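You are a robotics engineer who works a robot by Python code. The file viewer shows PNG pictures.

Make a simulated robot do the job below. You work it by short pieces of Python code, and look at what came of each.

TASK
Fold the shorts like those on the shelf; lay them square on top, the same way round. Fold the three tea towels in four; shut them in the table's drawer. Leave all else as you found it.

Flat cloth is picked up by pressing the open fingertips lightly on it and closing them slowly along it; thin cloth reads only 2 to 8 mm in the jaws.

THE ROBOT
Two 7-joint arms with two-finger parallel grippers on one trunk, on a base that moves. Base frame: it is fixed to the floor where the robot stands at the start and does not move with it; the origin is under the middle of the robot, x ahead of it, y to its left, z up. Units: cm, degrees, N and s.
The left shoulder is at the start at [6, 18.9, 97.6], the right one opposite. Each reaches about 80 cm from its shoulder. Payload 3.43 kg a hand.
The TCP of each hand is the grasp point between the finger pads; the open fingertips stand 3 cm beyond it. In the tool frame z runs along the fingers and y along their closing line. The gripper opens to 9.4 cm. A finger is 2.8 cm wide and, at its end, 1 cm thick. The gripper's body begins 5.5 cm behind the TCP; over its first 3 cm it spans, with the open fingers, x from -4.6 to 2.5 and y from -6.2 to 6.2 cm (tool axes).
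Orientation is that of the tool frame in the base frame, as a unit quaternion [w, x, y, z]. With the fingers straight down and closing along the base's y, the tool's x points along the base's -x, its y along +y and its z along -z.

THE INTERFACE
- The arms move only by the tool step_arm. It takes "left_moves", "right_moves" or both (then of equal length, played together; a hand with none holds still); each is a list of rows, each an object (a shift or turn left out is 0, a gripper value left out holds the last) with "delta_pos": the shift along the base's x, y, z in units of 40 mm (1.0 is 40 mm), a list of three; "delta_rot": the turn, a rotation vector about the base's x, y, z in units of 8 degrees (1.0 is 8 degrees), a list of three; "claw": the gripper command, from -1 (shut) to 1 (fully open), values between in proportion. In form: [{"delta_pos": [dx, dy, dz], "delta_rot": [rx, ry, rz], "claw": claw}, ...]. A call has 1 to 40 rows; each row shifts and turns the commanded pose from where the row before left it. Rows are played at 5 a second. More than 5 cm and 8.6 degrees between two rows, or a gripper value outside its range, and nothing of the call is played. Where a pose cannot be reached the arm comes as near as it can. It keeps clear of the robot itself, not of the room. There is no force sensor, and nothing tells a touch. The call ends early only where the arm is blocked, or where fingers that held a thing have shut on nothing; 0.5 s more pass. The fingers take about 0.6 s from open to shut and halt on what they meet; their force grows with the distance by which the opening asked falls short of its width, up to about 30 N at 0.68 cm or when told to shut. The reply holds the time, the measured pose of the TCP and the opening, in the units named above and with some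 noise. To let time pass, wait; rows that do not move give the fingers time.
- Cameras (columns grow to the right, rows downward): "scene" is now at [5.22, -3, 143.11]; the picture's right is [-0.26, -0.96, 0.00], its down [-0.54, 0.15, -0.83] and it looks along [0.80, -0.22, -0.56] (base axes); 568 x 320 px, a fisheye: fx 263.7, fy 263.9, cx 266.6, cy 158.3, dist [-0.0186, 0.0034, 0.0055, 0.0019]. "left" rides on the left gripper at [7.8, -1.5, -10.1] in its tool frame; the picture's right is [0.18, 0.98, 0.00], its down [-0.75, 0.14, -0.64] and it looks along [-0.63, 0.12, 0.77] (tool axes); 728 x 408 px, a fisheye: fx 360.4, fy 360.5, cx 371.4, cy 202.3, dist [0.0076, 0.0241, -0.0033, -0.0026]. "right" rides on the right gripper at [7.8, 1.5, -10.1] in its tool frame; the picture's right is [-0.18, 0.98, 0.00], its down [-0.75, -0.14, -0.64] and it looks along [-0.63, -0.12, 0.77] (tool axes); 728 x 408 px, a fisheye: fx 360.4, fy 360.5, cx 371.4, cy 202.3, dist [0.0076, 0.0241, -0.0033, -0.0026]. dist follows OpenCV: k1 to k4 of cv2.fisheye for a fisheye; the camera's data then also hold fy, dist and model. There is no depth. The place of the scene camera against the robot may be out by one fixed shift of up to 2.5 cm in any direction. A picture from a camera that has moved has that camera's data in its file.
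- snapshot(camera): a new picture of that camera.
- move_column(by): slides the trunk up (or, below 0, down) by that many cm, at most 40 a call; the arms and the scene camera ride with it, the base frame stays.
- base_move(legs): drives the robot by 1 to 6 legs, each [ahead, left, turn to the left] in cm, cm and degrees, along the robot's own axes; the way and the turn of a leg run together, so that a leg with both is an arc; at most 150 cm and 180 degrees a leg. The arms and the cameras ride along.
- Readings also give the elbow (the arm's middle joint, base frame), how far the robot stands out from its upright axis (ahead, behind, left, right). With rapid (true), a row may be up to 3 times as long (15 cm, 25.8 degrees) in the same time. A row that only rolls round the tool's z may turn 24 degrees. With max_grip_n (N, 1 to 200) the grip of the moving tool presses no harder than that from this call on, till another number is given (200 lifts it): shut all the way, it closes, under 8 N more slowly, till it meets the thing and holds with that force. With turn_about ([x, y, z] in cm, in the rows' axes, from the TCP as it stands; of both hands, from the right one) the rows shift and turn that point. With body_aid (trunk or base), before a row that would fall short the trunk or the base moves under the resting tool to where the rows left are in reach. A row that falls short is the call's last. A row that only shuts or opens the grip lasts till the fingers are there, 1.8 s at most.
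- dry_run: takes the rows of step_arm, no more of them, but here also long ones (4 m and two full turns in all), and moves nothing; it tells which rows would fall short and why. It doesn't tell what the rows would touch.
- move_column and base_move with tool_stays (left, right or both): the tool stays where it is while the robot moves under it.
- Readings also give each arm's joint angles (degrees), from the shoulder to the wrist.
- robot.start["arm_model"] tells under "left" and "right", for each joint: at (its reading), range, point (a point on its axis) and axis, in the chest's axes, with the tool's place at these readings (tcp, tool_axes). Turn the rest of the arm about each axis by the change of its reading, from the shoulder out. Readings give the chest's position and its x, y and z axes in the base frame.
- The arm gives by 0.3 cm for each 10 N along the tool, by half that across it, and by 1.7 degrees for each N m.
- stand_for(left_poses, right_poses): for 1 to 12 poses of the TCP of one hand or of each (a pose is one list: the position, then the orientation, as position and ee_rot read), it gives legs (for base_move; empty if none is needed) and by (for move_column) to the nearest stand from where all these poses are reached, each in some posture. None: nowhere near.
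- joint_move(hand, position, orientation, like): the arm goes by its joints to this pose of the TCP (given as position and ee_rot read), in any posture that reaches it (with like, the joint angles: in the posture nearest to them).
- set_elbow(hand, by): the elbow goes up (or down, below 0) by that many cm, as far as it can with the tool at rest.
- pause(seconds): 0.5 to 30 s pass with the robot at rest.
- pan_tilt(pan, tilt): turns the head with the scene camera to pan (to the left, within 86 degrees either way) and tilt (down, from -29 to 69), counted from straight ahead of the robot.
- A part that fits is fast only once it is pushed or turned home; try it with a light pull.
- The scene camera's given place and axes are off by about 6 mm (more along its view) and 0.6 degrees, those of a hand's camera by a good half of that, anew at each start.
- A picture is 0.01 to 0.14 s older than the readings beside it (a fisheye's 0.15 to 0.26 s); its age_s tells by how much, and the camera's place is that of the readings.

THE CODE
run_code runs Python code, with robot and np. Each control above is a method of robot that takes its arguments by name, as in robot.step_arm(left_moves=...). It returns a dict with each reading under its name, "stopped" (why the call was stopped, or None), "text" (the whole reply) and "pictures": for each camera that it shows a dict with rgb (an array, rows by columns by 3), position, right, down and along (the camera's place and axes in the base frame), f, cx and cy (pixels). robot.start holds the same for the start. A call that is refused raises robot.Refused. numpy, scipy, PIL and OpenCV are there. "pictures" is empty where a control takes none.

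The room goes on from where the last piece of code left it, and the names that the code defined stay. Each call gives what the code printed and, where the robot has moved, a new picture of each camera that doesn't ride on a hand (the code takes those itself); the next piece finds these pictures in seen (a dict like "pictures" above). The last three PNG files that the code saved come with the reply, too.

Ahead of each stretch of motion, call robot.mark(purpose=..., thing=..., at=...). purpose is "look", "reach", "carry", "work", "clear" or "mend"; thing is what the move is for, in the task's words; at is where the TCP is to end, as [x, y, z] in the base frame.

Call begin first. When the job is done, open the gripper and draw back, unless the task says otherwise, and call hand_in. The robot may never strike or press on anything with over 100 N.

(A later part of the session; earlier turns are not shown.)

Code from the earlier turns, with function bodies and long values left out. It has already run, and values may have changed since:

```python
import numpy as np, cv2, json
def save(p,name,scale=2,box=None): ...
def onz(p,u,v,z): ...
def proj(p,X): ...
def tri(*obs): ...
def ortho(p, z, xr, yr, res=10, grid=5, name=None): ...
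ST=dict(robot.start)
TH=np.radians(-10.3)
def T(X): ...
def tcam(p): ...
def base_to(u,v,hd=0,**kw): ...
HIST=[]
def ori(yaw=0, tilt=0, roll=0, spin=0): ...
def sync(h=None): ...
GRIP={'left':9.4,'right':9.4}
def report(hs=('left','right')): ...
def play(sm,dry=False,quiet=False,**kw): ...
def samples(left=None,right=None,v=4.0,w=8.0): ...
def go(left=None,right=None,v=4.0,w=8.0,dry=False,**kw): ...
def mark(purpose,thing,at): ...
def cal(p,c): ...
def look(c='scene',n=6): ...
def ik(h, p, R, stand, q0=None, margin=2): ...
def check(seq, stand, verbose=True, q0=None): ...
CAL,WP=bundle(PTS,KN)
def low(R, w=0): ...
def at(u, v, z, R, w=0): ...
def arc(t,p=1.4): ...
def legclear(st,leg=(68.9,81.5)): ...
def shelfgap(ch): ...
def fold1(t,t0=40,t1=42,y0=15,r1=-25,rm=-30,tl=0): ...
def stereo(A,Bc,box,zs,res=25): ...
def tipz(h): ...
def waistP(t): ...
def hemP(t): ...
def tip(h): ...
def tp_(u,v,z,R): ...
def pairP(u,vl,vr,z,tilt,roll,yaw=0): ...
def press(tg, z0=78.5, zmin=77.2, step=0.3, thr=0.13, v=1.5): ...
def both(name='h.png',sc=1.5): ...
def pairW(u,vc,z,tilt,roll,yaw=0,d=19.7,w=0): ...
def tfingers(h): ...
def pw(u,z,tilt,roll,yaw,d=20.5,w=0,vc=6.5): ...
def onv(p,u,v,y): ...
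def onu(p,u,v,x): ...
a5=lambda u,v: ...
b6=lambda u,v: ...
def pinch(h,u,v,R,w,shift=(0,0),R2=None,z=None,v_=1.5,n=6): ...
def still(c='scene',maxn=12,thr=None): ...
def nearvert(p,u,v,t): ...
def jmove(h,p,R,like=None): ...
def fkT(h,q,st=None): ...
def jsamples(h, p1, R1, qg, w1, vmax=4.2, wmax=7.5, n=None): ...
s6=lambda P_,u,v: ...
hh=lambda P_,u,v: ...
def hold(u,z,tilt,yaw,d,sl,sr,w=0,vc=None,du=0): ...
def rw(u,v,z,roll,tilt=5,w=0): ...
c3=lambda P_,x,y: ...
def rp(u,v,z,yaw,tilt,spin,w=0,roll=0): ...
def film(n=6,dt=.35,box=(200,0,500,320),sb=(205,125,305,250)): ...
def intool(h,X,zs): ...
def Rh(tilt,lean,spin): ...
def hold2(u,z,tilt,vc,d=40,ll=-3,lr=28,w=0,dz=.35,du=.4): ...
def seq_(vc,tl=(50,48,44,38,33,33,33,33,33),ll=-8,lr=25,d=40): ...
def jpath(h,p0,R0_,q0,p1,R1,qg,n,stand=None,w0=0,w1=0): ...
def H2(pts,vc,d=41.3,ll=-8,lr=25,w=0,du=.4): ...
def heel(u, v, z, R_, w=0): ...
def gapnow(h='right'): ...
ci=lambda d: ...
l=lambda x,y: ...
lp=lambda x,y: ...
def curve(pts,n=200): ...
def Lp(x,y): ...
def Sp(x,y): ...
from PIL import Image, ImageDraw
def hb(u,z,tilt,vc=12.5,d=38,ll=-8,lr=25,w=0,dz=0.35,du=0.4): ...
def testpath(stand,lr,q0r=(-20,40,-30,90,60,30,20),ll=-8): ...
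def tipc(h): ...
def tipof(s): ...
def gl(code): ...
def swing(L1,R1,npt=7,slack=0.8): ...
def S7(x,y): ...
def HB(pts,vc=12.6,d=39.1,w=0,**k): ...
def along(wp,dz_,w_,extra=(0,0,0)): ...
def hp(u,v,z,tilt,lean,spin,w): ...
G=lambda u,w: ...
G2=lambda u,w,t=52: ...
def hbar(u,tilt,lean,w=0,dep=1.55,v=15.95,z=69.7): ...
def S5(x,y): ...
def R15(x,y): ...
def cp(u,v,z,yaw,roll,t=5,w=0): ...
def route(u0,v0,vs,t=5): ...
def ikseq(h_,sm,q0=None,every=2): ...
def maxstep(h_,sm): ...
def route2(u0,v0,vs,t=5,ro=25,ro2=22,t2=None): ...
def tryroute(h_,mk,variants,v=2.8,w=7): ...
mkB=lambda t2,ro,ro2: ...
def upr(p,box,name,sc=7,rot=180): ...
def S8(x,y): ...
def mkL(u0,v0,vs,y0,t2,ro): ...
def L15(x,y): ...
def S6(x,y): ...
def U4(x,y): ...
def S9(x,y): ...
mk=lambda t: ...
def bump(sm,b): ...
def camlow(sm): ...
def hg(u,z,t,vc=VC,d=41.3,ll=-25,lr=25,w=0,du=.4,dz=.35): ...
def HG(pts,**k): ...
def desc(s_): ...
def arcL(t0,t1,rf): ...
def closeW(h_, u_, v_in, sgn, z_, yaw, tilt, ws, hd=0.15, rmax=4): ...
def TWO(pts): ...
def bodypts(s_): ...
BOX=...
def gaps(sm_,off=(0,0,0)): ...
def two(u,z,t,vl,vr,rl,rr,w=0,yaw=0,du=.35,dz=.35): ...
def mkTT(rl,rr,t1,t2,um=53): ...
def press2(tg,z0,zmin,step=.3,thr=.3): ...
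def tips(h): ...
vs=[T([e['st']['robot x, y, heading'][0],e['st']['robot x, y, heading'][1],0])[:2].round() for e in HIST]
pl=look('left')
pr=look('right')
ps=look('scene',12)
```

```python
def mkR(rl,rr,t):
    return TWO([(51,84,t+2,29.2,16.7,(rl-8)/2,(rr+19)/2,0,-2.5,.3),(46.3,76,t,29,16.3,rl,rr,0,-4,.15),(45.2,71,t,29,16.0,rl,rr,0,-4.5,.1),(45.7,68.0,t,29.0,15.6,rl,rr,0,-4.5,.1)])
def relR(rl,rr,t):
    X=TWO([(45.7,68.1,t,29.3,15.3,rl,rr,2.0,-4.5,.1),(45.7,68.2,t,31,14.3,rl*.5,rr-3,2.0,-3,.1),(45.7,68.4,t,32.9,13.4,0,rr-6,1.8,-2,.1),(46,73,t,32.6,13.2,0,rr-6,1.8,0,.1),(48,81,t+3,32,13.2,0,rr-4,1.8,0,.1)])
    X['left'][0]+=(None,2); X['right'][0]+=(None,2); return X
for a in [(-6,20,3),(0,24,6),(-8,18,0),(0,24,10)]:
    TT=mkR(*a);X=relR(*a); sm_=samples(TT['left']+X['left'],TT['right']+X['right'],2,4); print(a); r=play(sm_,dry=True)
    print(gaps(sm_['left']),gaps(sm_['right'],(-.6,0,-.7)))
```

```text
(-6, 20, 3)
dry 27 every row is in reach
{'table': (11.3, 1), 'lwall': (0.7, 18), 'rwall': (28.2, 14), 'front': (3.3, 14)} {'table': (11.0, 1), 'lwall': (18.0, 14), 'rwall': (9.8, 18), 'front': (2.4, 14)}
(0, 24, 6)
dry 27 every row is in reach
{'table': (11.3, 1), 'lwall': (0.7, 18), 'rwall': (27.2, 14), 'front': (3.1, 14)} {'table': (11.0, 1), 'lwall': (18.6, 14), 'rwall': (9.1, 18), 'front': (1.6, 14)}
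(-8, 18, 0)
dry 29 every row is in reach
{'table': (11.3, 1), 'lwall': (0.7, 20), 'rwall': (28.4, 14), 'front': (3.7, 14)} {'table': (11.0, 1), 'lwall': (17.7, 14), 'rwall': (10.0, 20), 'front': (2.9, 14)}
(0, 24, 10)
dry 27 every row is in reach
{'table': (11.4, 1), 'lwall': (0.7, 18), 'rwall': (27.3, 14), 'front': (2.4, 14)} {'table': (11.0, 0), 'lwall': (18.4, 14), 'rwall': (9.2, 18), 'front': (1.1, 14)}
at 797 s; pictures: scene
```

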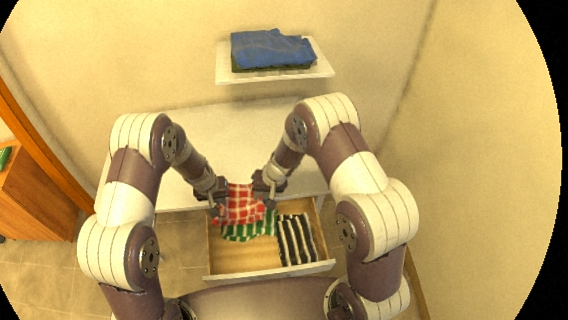

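```python
a=(-6,20,3); TT=mkR(*a)
go(left=TT['left'][:2],right=TT['right'][:2],v=2.4,w=4)
ps0=look('scene',8); upr(ps0,(180,190,330,300),'s0.png',8,0)
go(left=TT['left'][2:],right=TT['right'][2:],v=1.6,w=4)
pl=look('left'); save(pl,'l.png',2); pr=look('right'); save(pr,'r.png',2)
ps=look('scene',12); upr(ps,(180,190,330,300),'s.png',8,0)
```

```text
left [45.99 29.58 78.58] off [-0.02  0.26 -0.05] 0.3 w 0.63 q [-16.7, 26.4, 82.1, 63.3, 55.9, 6.6, -42.6]
right [46.21 15.42 79.2 ] off [-0.01  0.13  0.03] 0.2 w 1.15 q [-13.2, 26.0, 84.2, 62.7, 95.8, 18.1, -77.0]
left [45.43 29.55 70.59] off [-0.04  0.22 -0.04] 0.4 w 0.66 q [-17.1, 44.4, 86.7, 41.2, 58.2, 6.5, -44.9]
right [45.58 14.8  71.21] off [0.02 0.21 0.04] 0.2 w 1.15 q [-12.2, 47.0, 81.1, 49.4, 108.4, 19.1, -90.9]
at 801 s; pictures: scene, l.png, r.png, s.png
```

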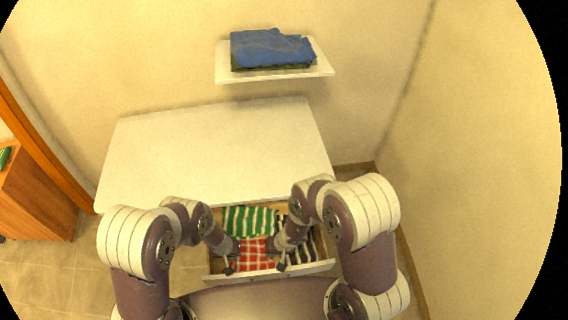

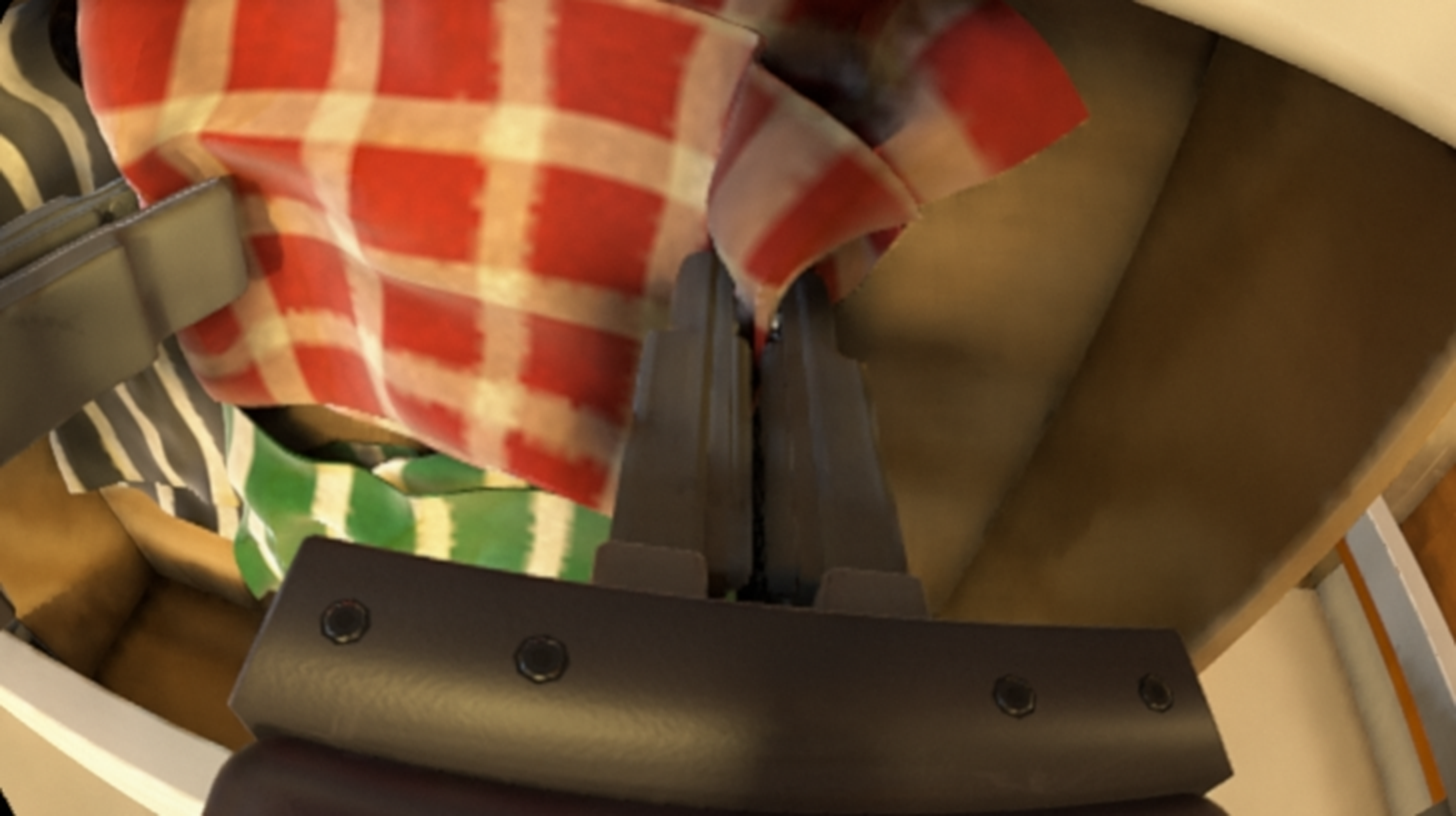

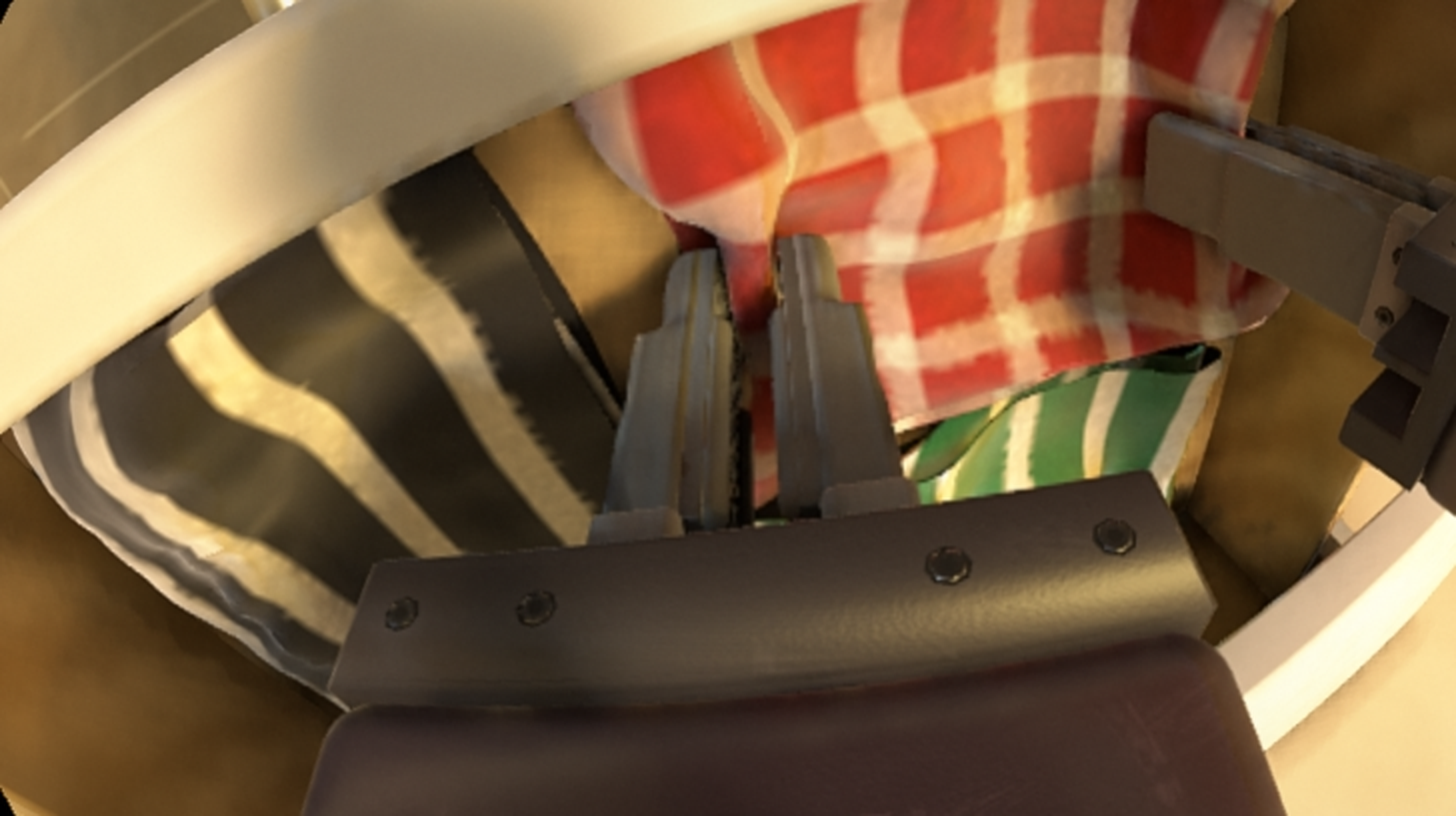

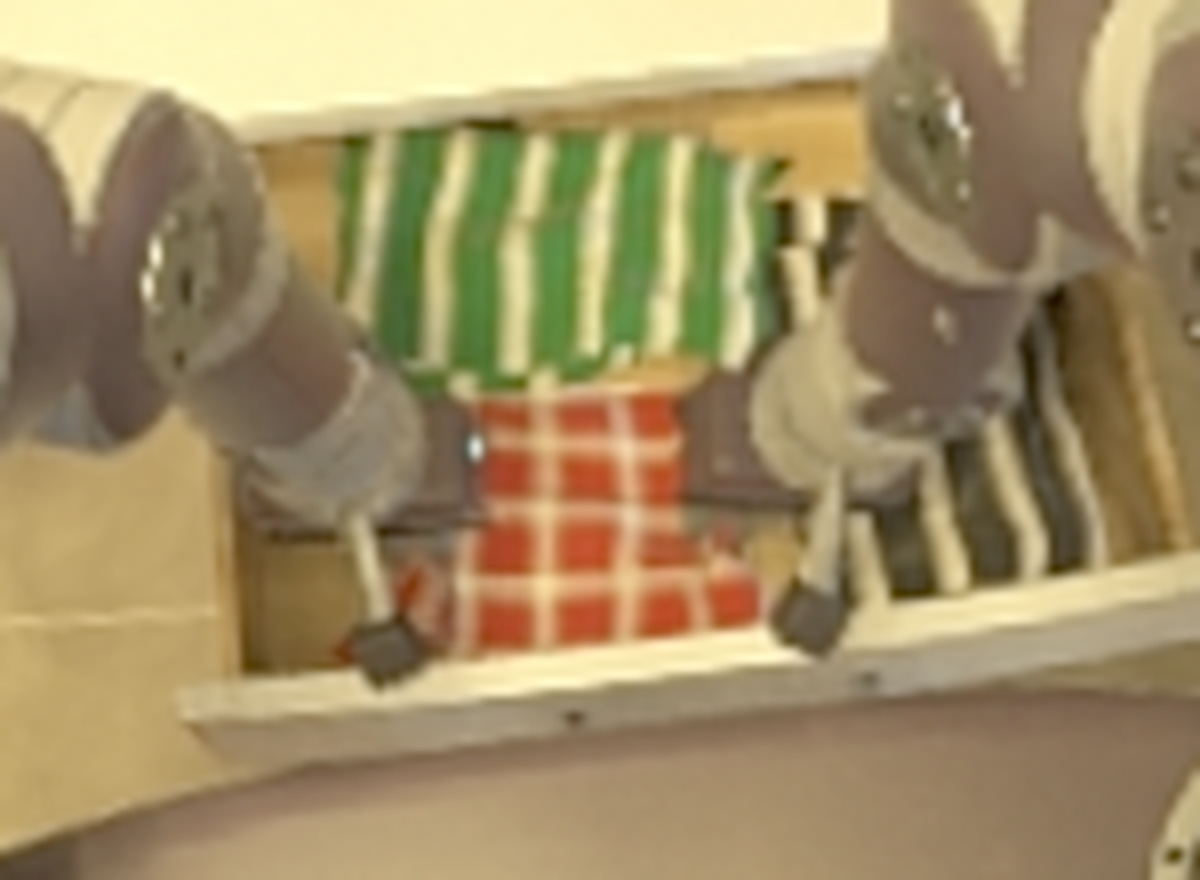

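```python
mark('clear','red tea towel',(48,23,84))
X=TWO([(46.0,68.2,3,28.7,15.6,-5,19,0,-4.5,.1),(46.0,68.5,3,30.4,14.4,-3,14,4.2,-4.5,.1)])
X['right'][1]=X['right'][1][:2]+(3.4,None,4); X['left'][1]+=(None,4)
sm_=samples(X['left'],X['right'],2,4); print(gaps(sm_['left']),gaps(sm_['right'],(-.6,0,-.7)))
r=play(sm_,dry=True)
if 'every row' in r['text']: play(sm_)
pl=look('left'); save(pl,'l.png',2); pr=look('right'); save(pr,'r.png',2)
```

```text
{'table': (12.7, 0), 'lwall': (1.7, 4), 'rwall': (27.7, 0), 'front': (3.6, 0)} {'table': (13.4, 4), 'lwall': (17.9, 0), 'rwall': (10.6, 4), 'front': (2.7, 0)}
dry 5 every row is in reach
left [45.77 30.82 71.09] off [ 0.01  0.25 -0.05] 0.5 w 4.17 q [-16.5, 44.8, 81.1, 48.7, 55.5, 3.3, -43.2]
right [45.9  13.9  71.82] off [0.02 0.21 0.06] 0.2 w 3.36 q [-14.5, 44.2, 80.4, 51.8, 108.4, 12.6, -88.8]
at 802 s; pictures: scene, l.png, r.png
```

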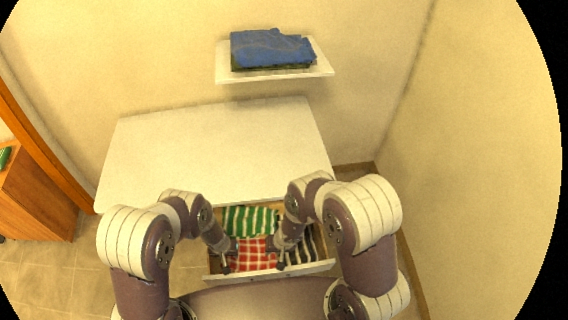

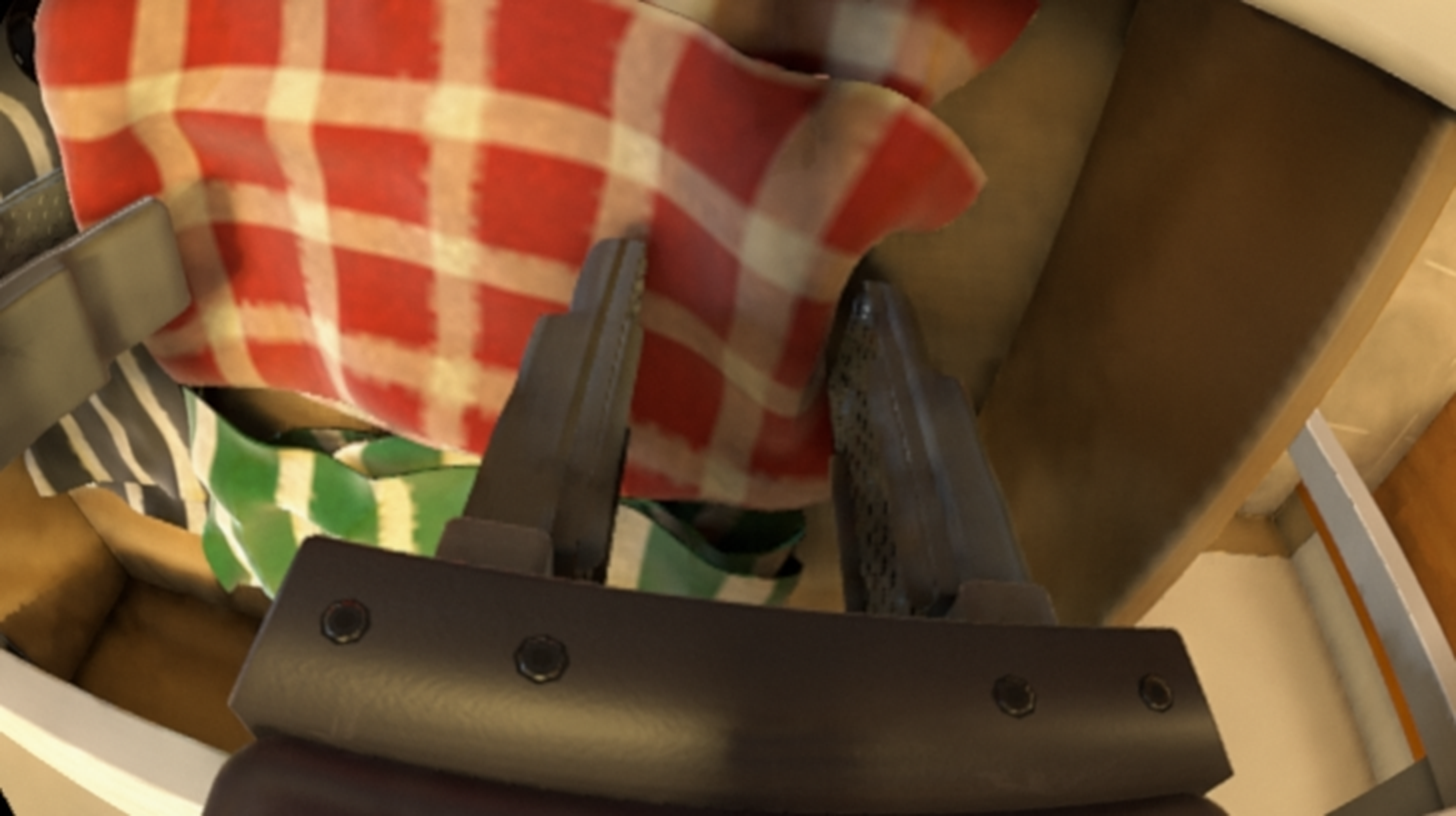

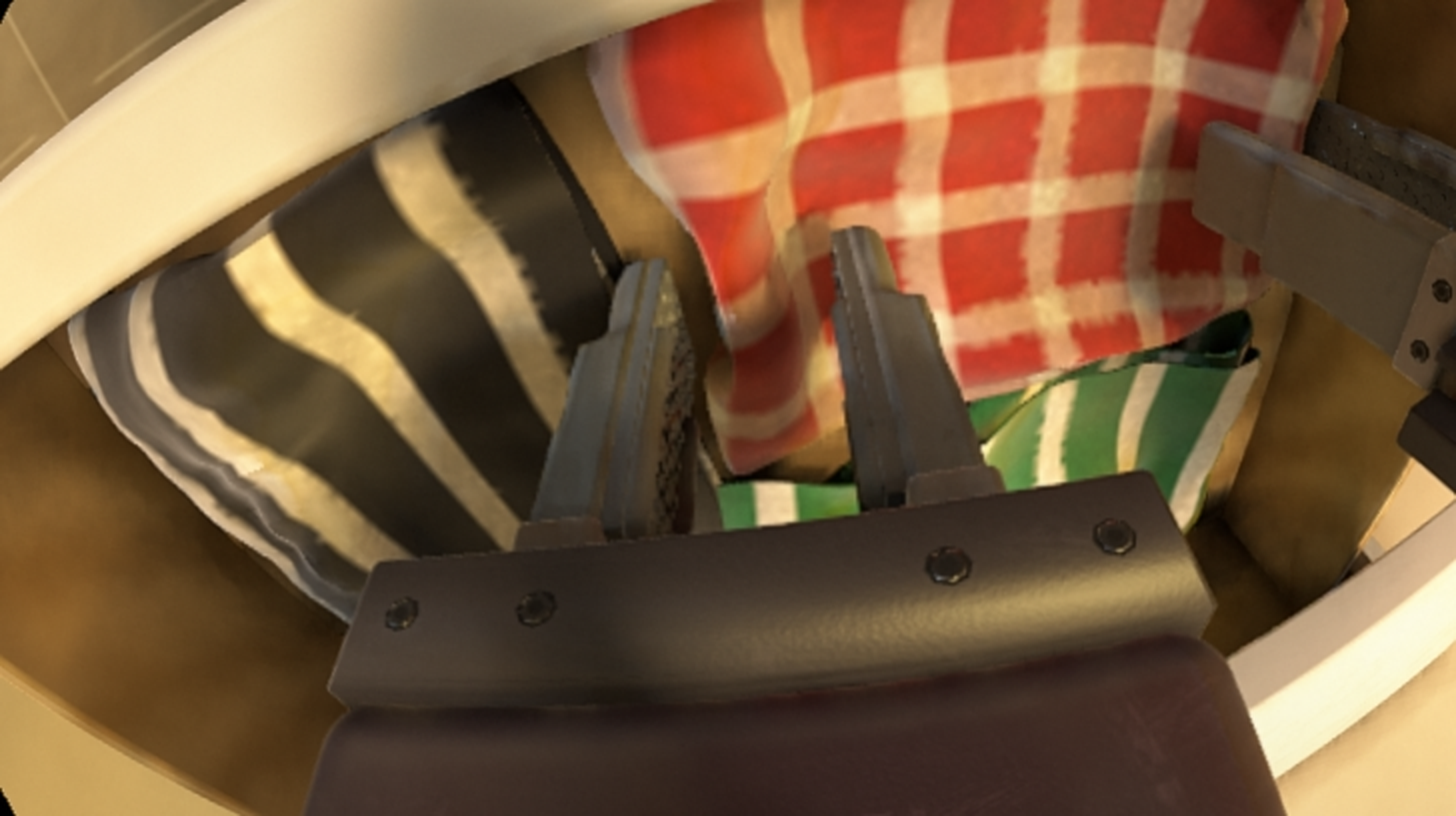

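```python
WL=[cp(46,30.8,73,-3,-3,3,4.2),cp(47,33,79,0,-3,4,4.2),cp(49,39,86,0,-3,5,4.2)]
WR=[cp(46.2,14,73.7,-3,14,3,3.4),cp(47,12,80,0,16,4,3.4),cp(49,6,86.5,0,18,5,3.4)]
sm_=samples(WL,WR,3,5); print(gaps(sm_['left']),gaps(sm_['right'],(-.6,0,-.7)))
r=play(sm_,dry=True)
if 'every row' in r['text']: play(sm_)
pl=look('left'); save(pl,'l.png',2); pr=look('right'); save(pr,'r.png',2)
ps=look('scene',12); upr(ps,(190,190,340,290),'s.png',9,0)
```

```text
{'table': (12.8, 0), 'lwall': (1.8, 0), 'rwall': (29.7, 0), 'front': (6.4, 0)} {'table': (13.7, 0), 'lwall': (19.1, 0), 'rwall': (11.1, 0), 'front': (5.4, 0)}
dry 9 every row is in reach
left [48.74 39.38 88.92] off [ 0.01  0.22 -0.06] 0.2 w 4.17 q [0.9, 18.9, 55.9, 96.5, 41.3, 4.8, -41.8]
right [48.75  5.21 89.38] off [0.02 0.13 0.04] 0.3 w 3.36 q [6.6, 21.4, 53.9, 97.0, 76.6, 18.9, -81.5]
at 805 s; pictures: scene, l.png, r.png, s.png
```

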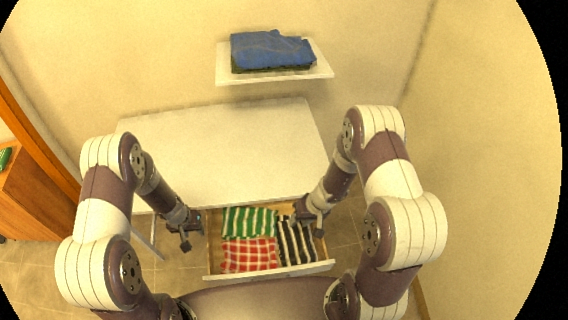

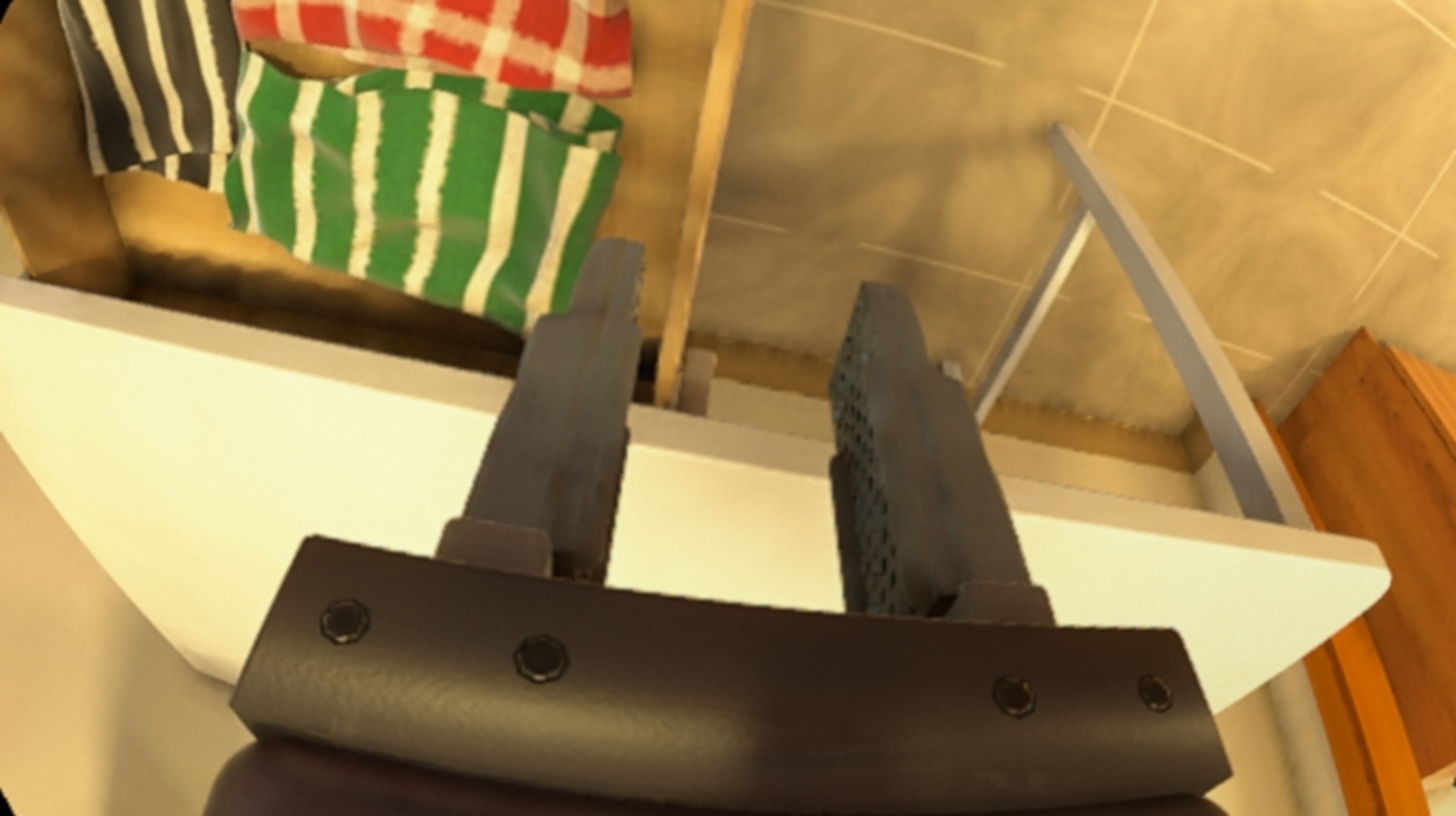

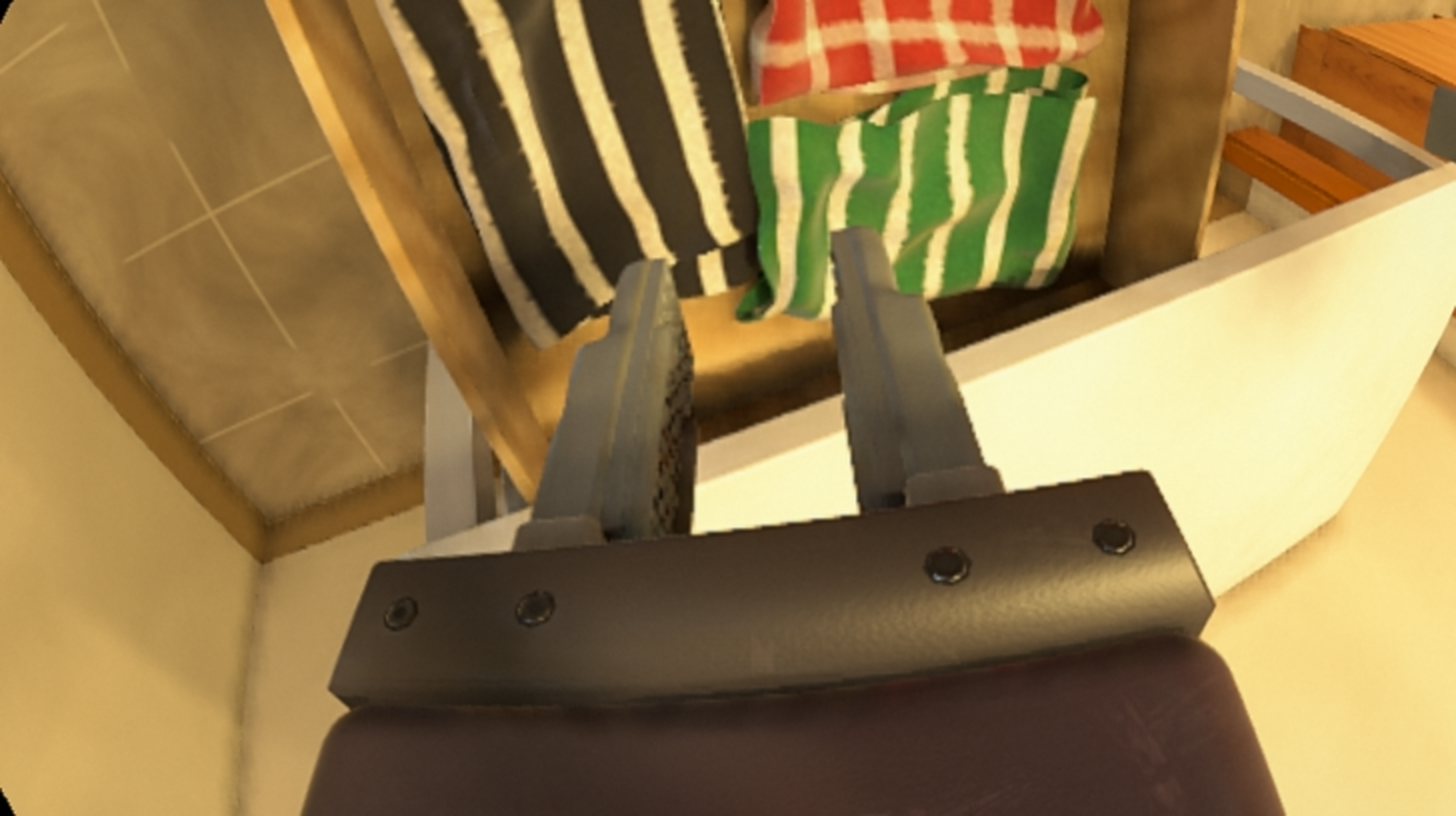

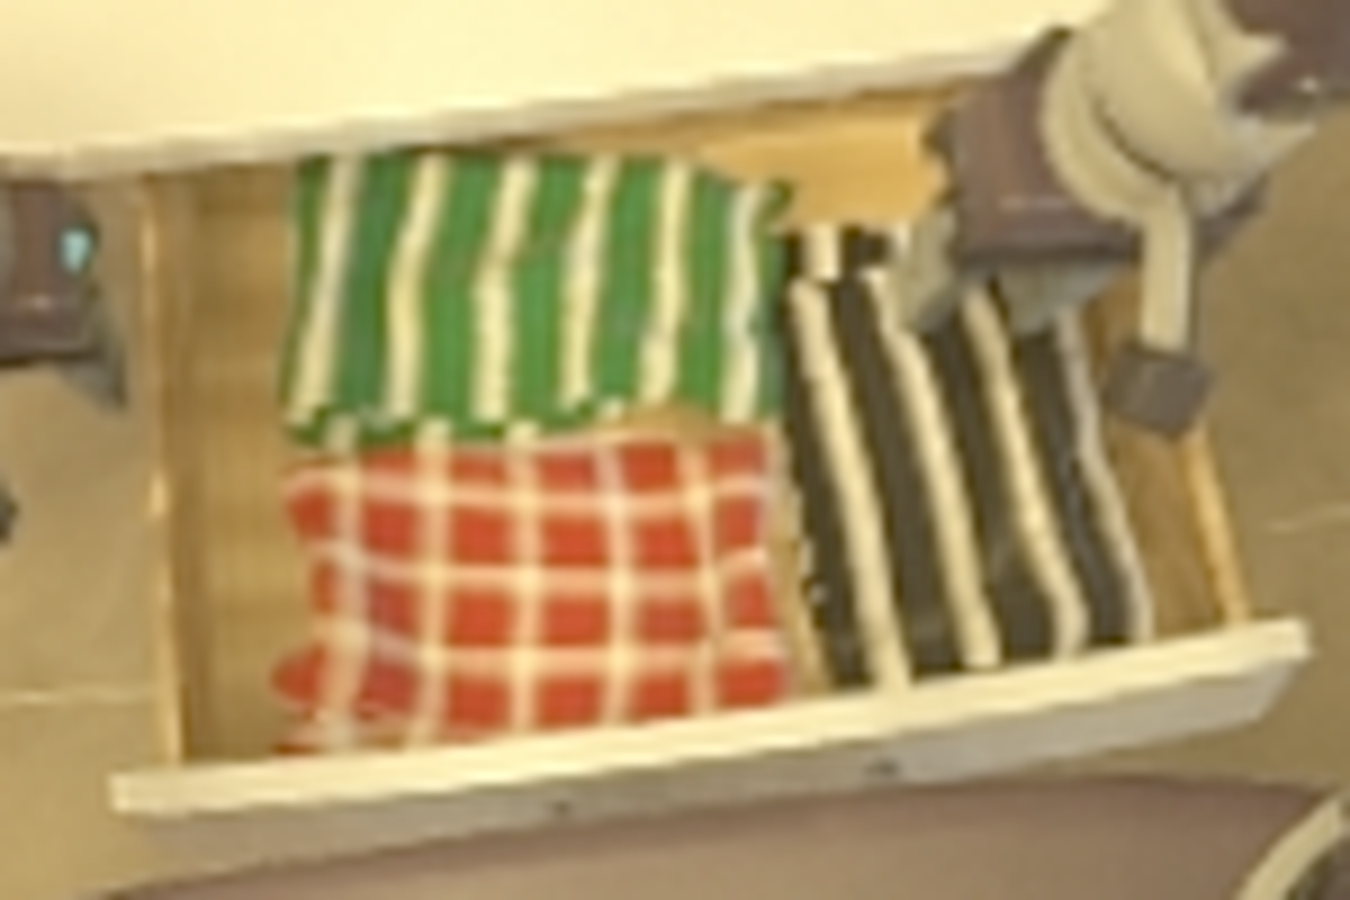

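```python
print(T([0,0,0]).round(1), np.degrees(TH))
print([k for k in ST.keys()])
print({k:ST[k] for k in ST if 'stand' in k or 'out' in k})
print(sorted({tuple(v) for v in vs},key=lambda a:a[0])[:4])
# heights of the towels by two views
print(tri(hh(pl,630,95),hh(pr,1100,52)), tri(hh(pl,620,128),hh(pr,1088,82)), tri(hh(pl,248,52),hh(pr,750,122)))
for st in [(2,30,0,119.2),(5,30,0,119.2),(11.8,21.3,0,119.2)]:
    q_=np.array(ST['right_joint angles']);print(st)
    for u_,z_,t_,ro in [(29,80,5,18),(28.5,68.5,8,18),(40,68.5,15,18),(50,68.5,24,18),(60.5,68.5,30,18)]:
        W_=cp(u_,16.2,z_,0,ro,t_);q_,e,ch=ik('right',W_[0],W_[1],st,q_);print('  ',q_.round(),round(e,1),ch[4].round())
```

```text
[0. 0. 0.] -10.3
['stopped', 'text', 'clock', 'left_position', 'left_ee_rot', 'left_gripper_width', 'left_joint angles', 'left_elbow', 'right_position', 'right_ee_rot', 'right_gripper_width', 'right_joint angles', 'right_elbow', 'trunk travel left (down, up)', 'robot x, y, heading', 'stands out', 'chest position', 'chest axes', 'head pan, tilt', 'pictures', 'arm_model', "right joints allow a turn about the tool's z of", "left joints allow a turn about the tool's z of", 'cut short', 'right hand out of reach, approached as far as the arm can']
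{'stands out': [41.0, 26.0, 27.0, 27.0], "right joints allow a turn about the tool's z of": [280.0, -130.0], "left joints allow a turn about the tool's z of": [160.0, -330.0], 'right hand out of reach, approached as far as the arm can': 'row 4 (row 4: joint 5 at its end (1 is at the shoulder); short by 1.2 cm and 0.0 degrees)'}
[(np.float64(15.0), np.float64(27.0)), (np.float64(17.0), np.float64(21.0)), (np.float64(18.0), np.float64(40.0)), (np.float64(22.0), np.float64(37.0))]
(array([52.89, 33.32, 67.39]), [0.62, 0.62]) (array([54.86, 32.93, 66.86]), [0.66, 0.66]) (array([52.89, 12.09, 66.19]), [0.57, 0.57])
(2, 30, 0, 119.2)
   [   6.    5.   93.   84.  105.   19. -110.] 0.0 [ 27.   9. 102.]
   [   7.   41.   93.   58.  132.   26. -140.] 0.0 [25.  9. 91.]
   [   4.   50.   78.   53.  127.   23. -128.] 0.0 [34.  9. 90.]
   [   3.   60.   67.   42.  127.   22. -124.] 0.0 [40. 10. 89.]
   [   2.   78.   43.   37.  117.   18. -110.] 0.0 [49. 10. 88.]
(5, 30, 0, 119.2)
   [   8.    5.   93.   90.  119.   21. -127.] 0.0 [ 27.   9. 102.]
   [   8.   42.   92.   64.  140.   30. -150.] 0.0 [25.  9. 91.]
   [   5.   48.   80.   58.  135.   27. -138.] 0.0 [34.  9. 90.]
   [   3.   57.   71.   48.  136.   26. -134.] 0.0 [40. 10. 89.]
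   [   2.   72.   51.   39.  128.   21. -122.] 0.0 [49. 10. 88.]
(11.8, 21.3, 0, 119.2)
   [ -35.    7.   93.  100.  160.   36. -126.] 0.0 [ 27.   9. 102.]
   [ -34.   45.   93.   68.  162.   44. -130.] 0.9 [26.  8. 91.]
   [ -23.   44.   90.   59.  162.   35. -138.] 0.0 [34.  9. 90.]
   [ -17.   48.   90.   42.  162.   29. -141.] 0.0 [40. 10. 89.]
   [ -14.   60.   75.   31.  158.   22. -138.] 0.0 [49. 10. 88.]
at 805 s; pictures: none, as the robot has not moved
```

```python
pts=np.array([[u,v,0] for u in (-15,-20,-25) for v in (30,40,50,58)],float)
best=[]
for i,e in enumerate(HIST):
    p=tcam(cal(e,CAL)); d=pts-np.array(p['position']); c=d@np.array(p['along'])/np.linalg.norm(d,axis=1)
    uv=proj(p,pts); H_,W_=e['rgb'].shape[:2]
    ok=(c>.35)&(uv[:,0]>5)&(uv[:,0]<W_-5)&(uv[:,1]>5)&(uv[:,1]<(H_-5 if e['cam']=='scene' else 250))
    if ok.sum()>=6: best.append((i,e['cam'],int(ok.sum()),T([e['st']['robot x, y, heading'][0],e['st']['robot x, y, heading'][1],0])[:2].round().tolist()))
print(best[:40])
```

```text
[(89, 'left', 6, [27.0, 66.0]), (91, 'left', 6, [27.0, 66.0]), (92, 'right', 12, [27.0, 66.0]), (99, 'right', 10, [27.0, 66.0]), (106, 'right', 12, [27.0, 66.0]), (107, 'right', 12, [27.0, 66.0]), (244, 'right', 6, [25.0, 14.0]), (246, 'right', 6, [25.0, 14.0]), (248, 'right', 8, [25.0, 14.0]), (249, 'right', 7, [25.0, 14.0]), (250, 'right', 6, [25.0, 14.0]), (394, 'left', 6, [18.0, 40.0]), (395, 'left', 6, [18.0, 40.0]), (397, 'left', 6, [18.0, 40.0]), (398, 'left', 6, [18.0, 40.0]), (401, 'left', 6, [18.0, 40.0]), (402, 'left', 6, [18.0, 40.0])]
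at 805 s; pictures: none, as the robot has not moved
```

```python
ims=[]
for i in (92,106,248,401):
    p=tcam(cal(HIST[i],CAL)); im=np.ascontiguousarray(HIST[i]['rgb'].astype(np.uint8)).copy()
    for q in proj(p,pts):
        if np.all(np.abs(q)<3000): cv2.circle(im,(int(q[0]),int(q[1])),3,(0,255,255),-1)
    ims.append(im)
Image.fromarray(np.concatenate([np.concatenate(ims[:2],1),np.concatenate(ims[2:],1)],0)).save('o.png')
```

```text
at 805 s; pictures: o.png
```

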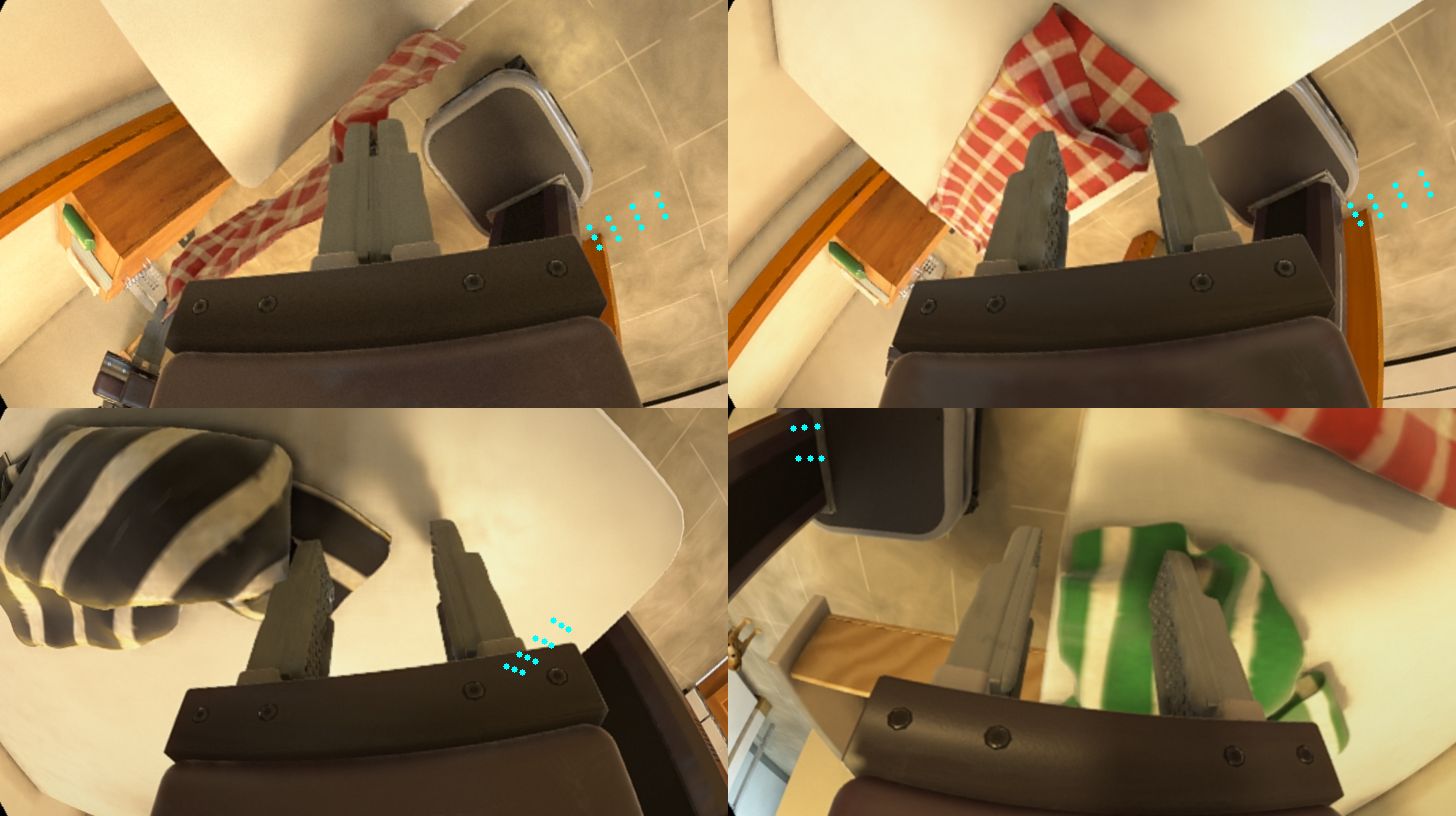

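```python
p=tcam(cal(HIST[92],CAL)); upr(p,(540,150,728,408),'a.png',4,0)
p2=tcam(cal(HIST[106],CAL)); upr(p2,(540,150,728,408),'b.png',4,0)
for xy in [(592,240),(602,243),(640,400),(720,385)]: print(np.round(onz(p,*xy,0),1))
for xy in [(622,213),(642,212),(660,375)]: print(np.round(onz(p2,*xy,0),1))
print(np.round(p['position'],1),np.round(p2['position'],1))
```

```text
[-20.6  59.3   0. ]
[-23.8  56.3  -0. ]
[-138.6   71.2    0. ]
[-148.6   25.2    0. ]
[-18.2  59.5   0. ]
[-21.5  52.7  -0. ]
[-160.8   85.2    0. ]
[ 60.4  37.  116.7] [ 73.2  28.7 101.4]
at 805 s; pictures: a.png, b.png
```

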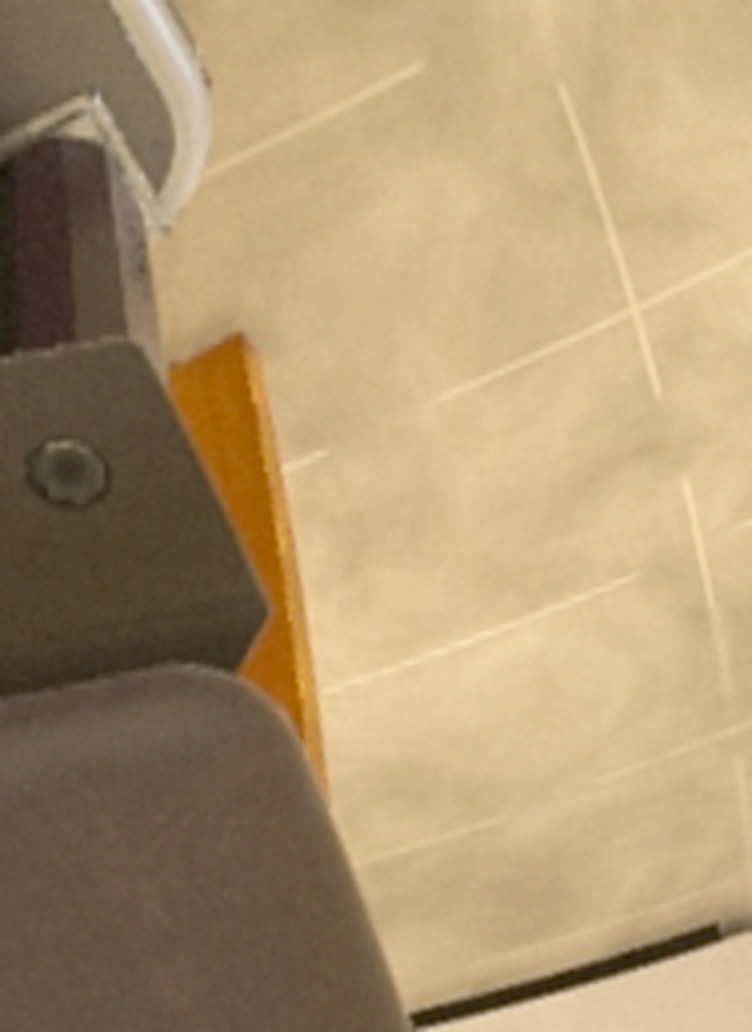

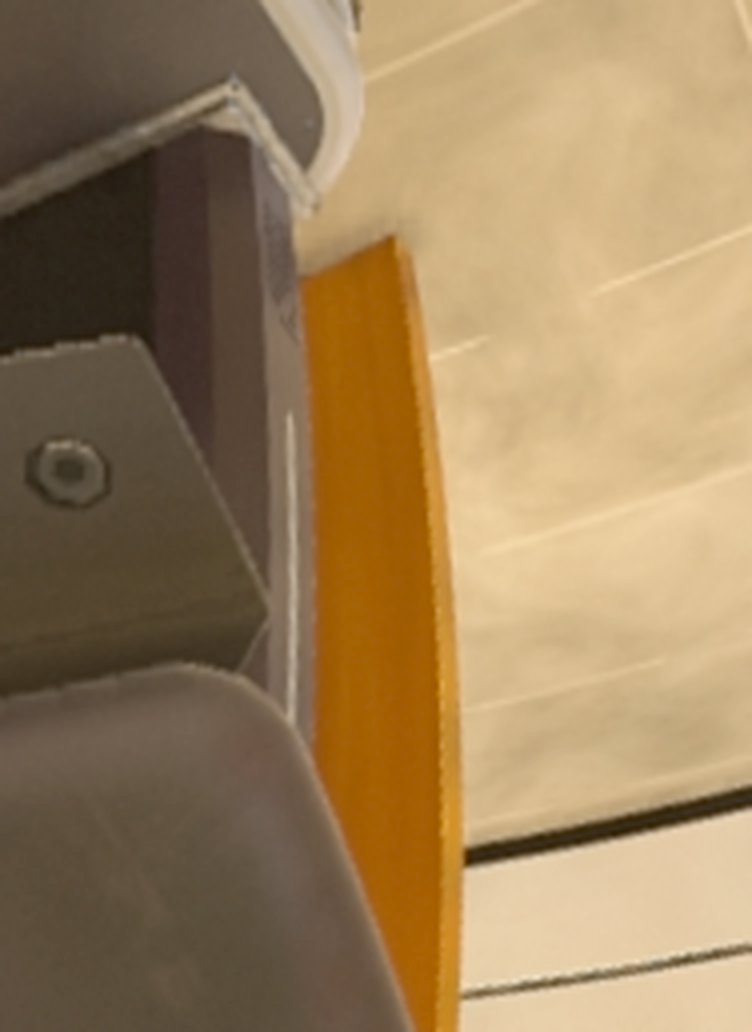

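```python
def pb(ub,t,ro,v=14.8,dz=0,w=0):
    R_=ori(0,t,ro);M=R_.as_matrix();tp=np.array([ub,v,69.8+dz])+1.7*M[:,2]+2.0*M[:,0]
    return (tp-3*M[:,2],R_,w)
for st in [(3,19,0,119.2)]:
  for ro,seed in ((20,np.array(ST['right_joint angles'])),(0,[0,20,50,90,0,-20,0])):
    q_=seed;print(st,ro)
    for W_ in [pb(31,3,ro,dz=11),pb(30.5,5,ro),pb(42,14,ro),pb(52,22,ro),pb(61.8,28,ro)]:
        q_,e,ch=ik('right',W_[0],W_[1],st,q_);print('  ',q_.round(),round(e,1),ch[4].round(),desc(W_)[0])
```

```text
(3, 19, 0, 119.2) 20
   [ -21.    9.   93.   79.  121.   21. -100.] 0.0 [ 28.   7. 101.] [29.1, 15.4, 79.1]
   [ -22.   43.   91.   54.  141.   27. -119.] 0.0 [27.  7. 90.] [28.7, 15.4, 68.0]
   [ -16.   51.   80.   45.  137.   22. -118.] 0.0 [35.  8. 89.] [40.5, 15.5, 67.8]
   [ -14.   63.   67.   36.  134.   18. -115.] 0.0 [42.  8. 88.] [50.8, 15.6, 67.6]
   [ -12.   82.   40.   34.  123.   14. -104.] 0.0 [50.  9. 87.] [60.8, 15.6, 67.5]
(3, 19, 0, 119.2) 0
   [-38.  22.  71.  89.  22.  -5.  16.] 0.0 [ 28.  15. 102.] [29.1, 14.8, 79.0]
   [-40.  45.  80.  60.  19. -10.  21.] 0.0 [27. 15. 91.] [28.7, 14.8, 67.9]
   [-30.  57.  60.  61.  32. -13.  -2.] 0.0 [35. 15. 90.] [40.5, 14.8, 67.7]
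   [-24.  70.  43.  57.  40. -14. -17.] 0.0 [42. 15. 89.] [50.8, 14.8, 67.5]
   [-20.  91.  13.  56.  59. -11. -41.] 0.0 [50. 15. 88.] [60.8, 14.8, 67.4]
at 805 s; pictures: none, as the robot has not moved
```

```python
mark('reach','drawer',(28.5,14.5,71))
base_to(3,19); sync(); report()
ps=look('scene',12); upr(ps,(190,170,350,290),'s.png',8,0)
ortho(ps,69.6,(24,50),(-10,42),20,2,'o.png')
ro=20
WR=[pb(36,4,ro,v=11,dz=15.5,w=1),pb(31.2,3,ro,dz=10),pb(30.6,4,ro,dz=4),pb(30.6,5,ro)]
WP=[pb(33,7,ro),pb(42,14,ro),pb(52,22,ro),pb(60.3,28,ro)]
r=go(right=WR+WP+[pb(62.3,28,ro),pb(55,26,ro,dz=3,w=4),pb(50,20,ro,dz=14,w=8)],v=3,w=5,dry=True)
def box_shift(d): return ((35.6+d,-7,64),(37.2+d,39.5,74.8))
sm_=samples(None,WR,3,5); print(gaps(sm_['right'],(-.6,0,-.7)))
BOX0=dict(BOX)
for ub,W_ in zip((33,42,52,60.3,61.8),WP+[pb(61.8,28,ro)]):
    BOX['front']=box_shift(ub-32); g=gaps([W_],(-.6,0,-.7)); print(ub,g['front'],g['table'])
BOX.update(BOX0)
```

```text
base [ 3.3 18.7  0. ] -0.3 None
left [40.18 37.   88.92] off [0. 0. 0.] 0.0 w 4.17 q [0.8, 19.2, 55.5, 96.6, 41.2, 4.7, -41.6]
right [40.02  2.85 89.36] off [0. 0. 0.] 0.0 w 3.36 q [6.6, 21.6, 53.8, 96.9, 76.6, 18.8, -81.4]
dry 32 every row is in reach
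{'table': (24.7, 0), 'lwall': (19.0, 11), 'rwall': (11.3, 11), 'front': (3.6, 11)}
33 (2.4, 0) (29.1, 0)
42 (3.3, 0) (21.0, 0)
52 (4.1, 0) (12.0, 0)
60.3 (3.9, 0) (4.5, 0)
61.8 (3.9, 0) (3.0, 0)
at 807 s; pictures: scene, s.png, o.png
```

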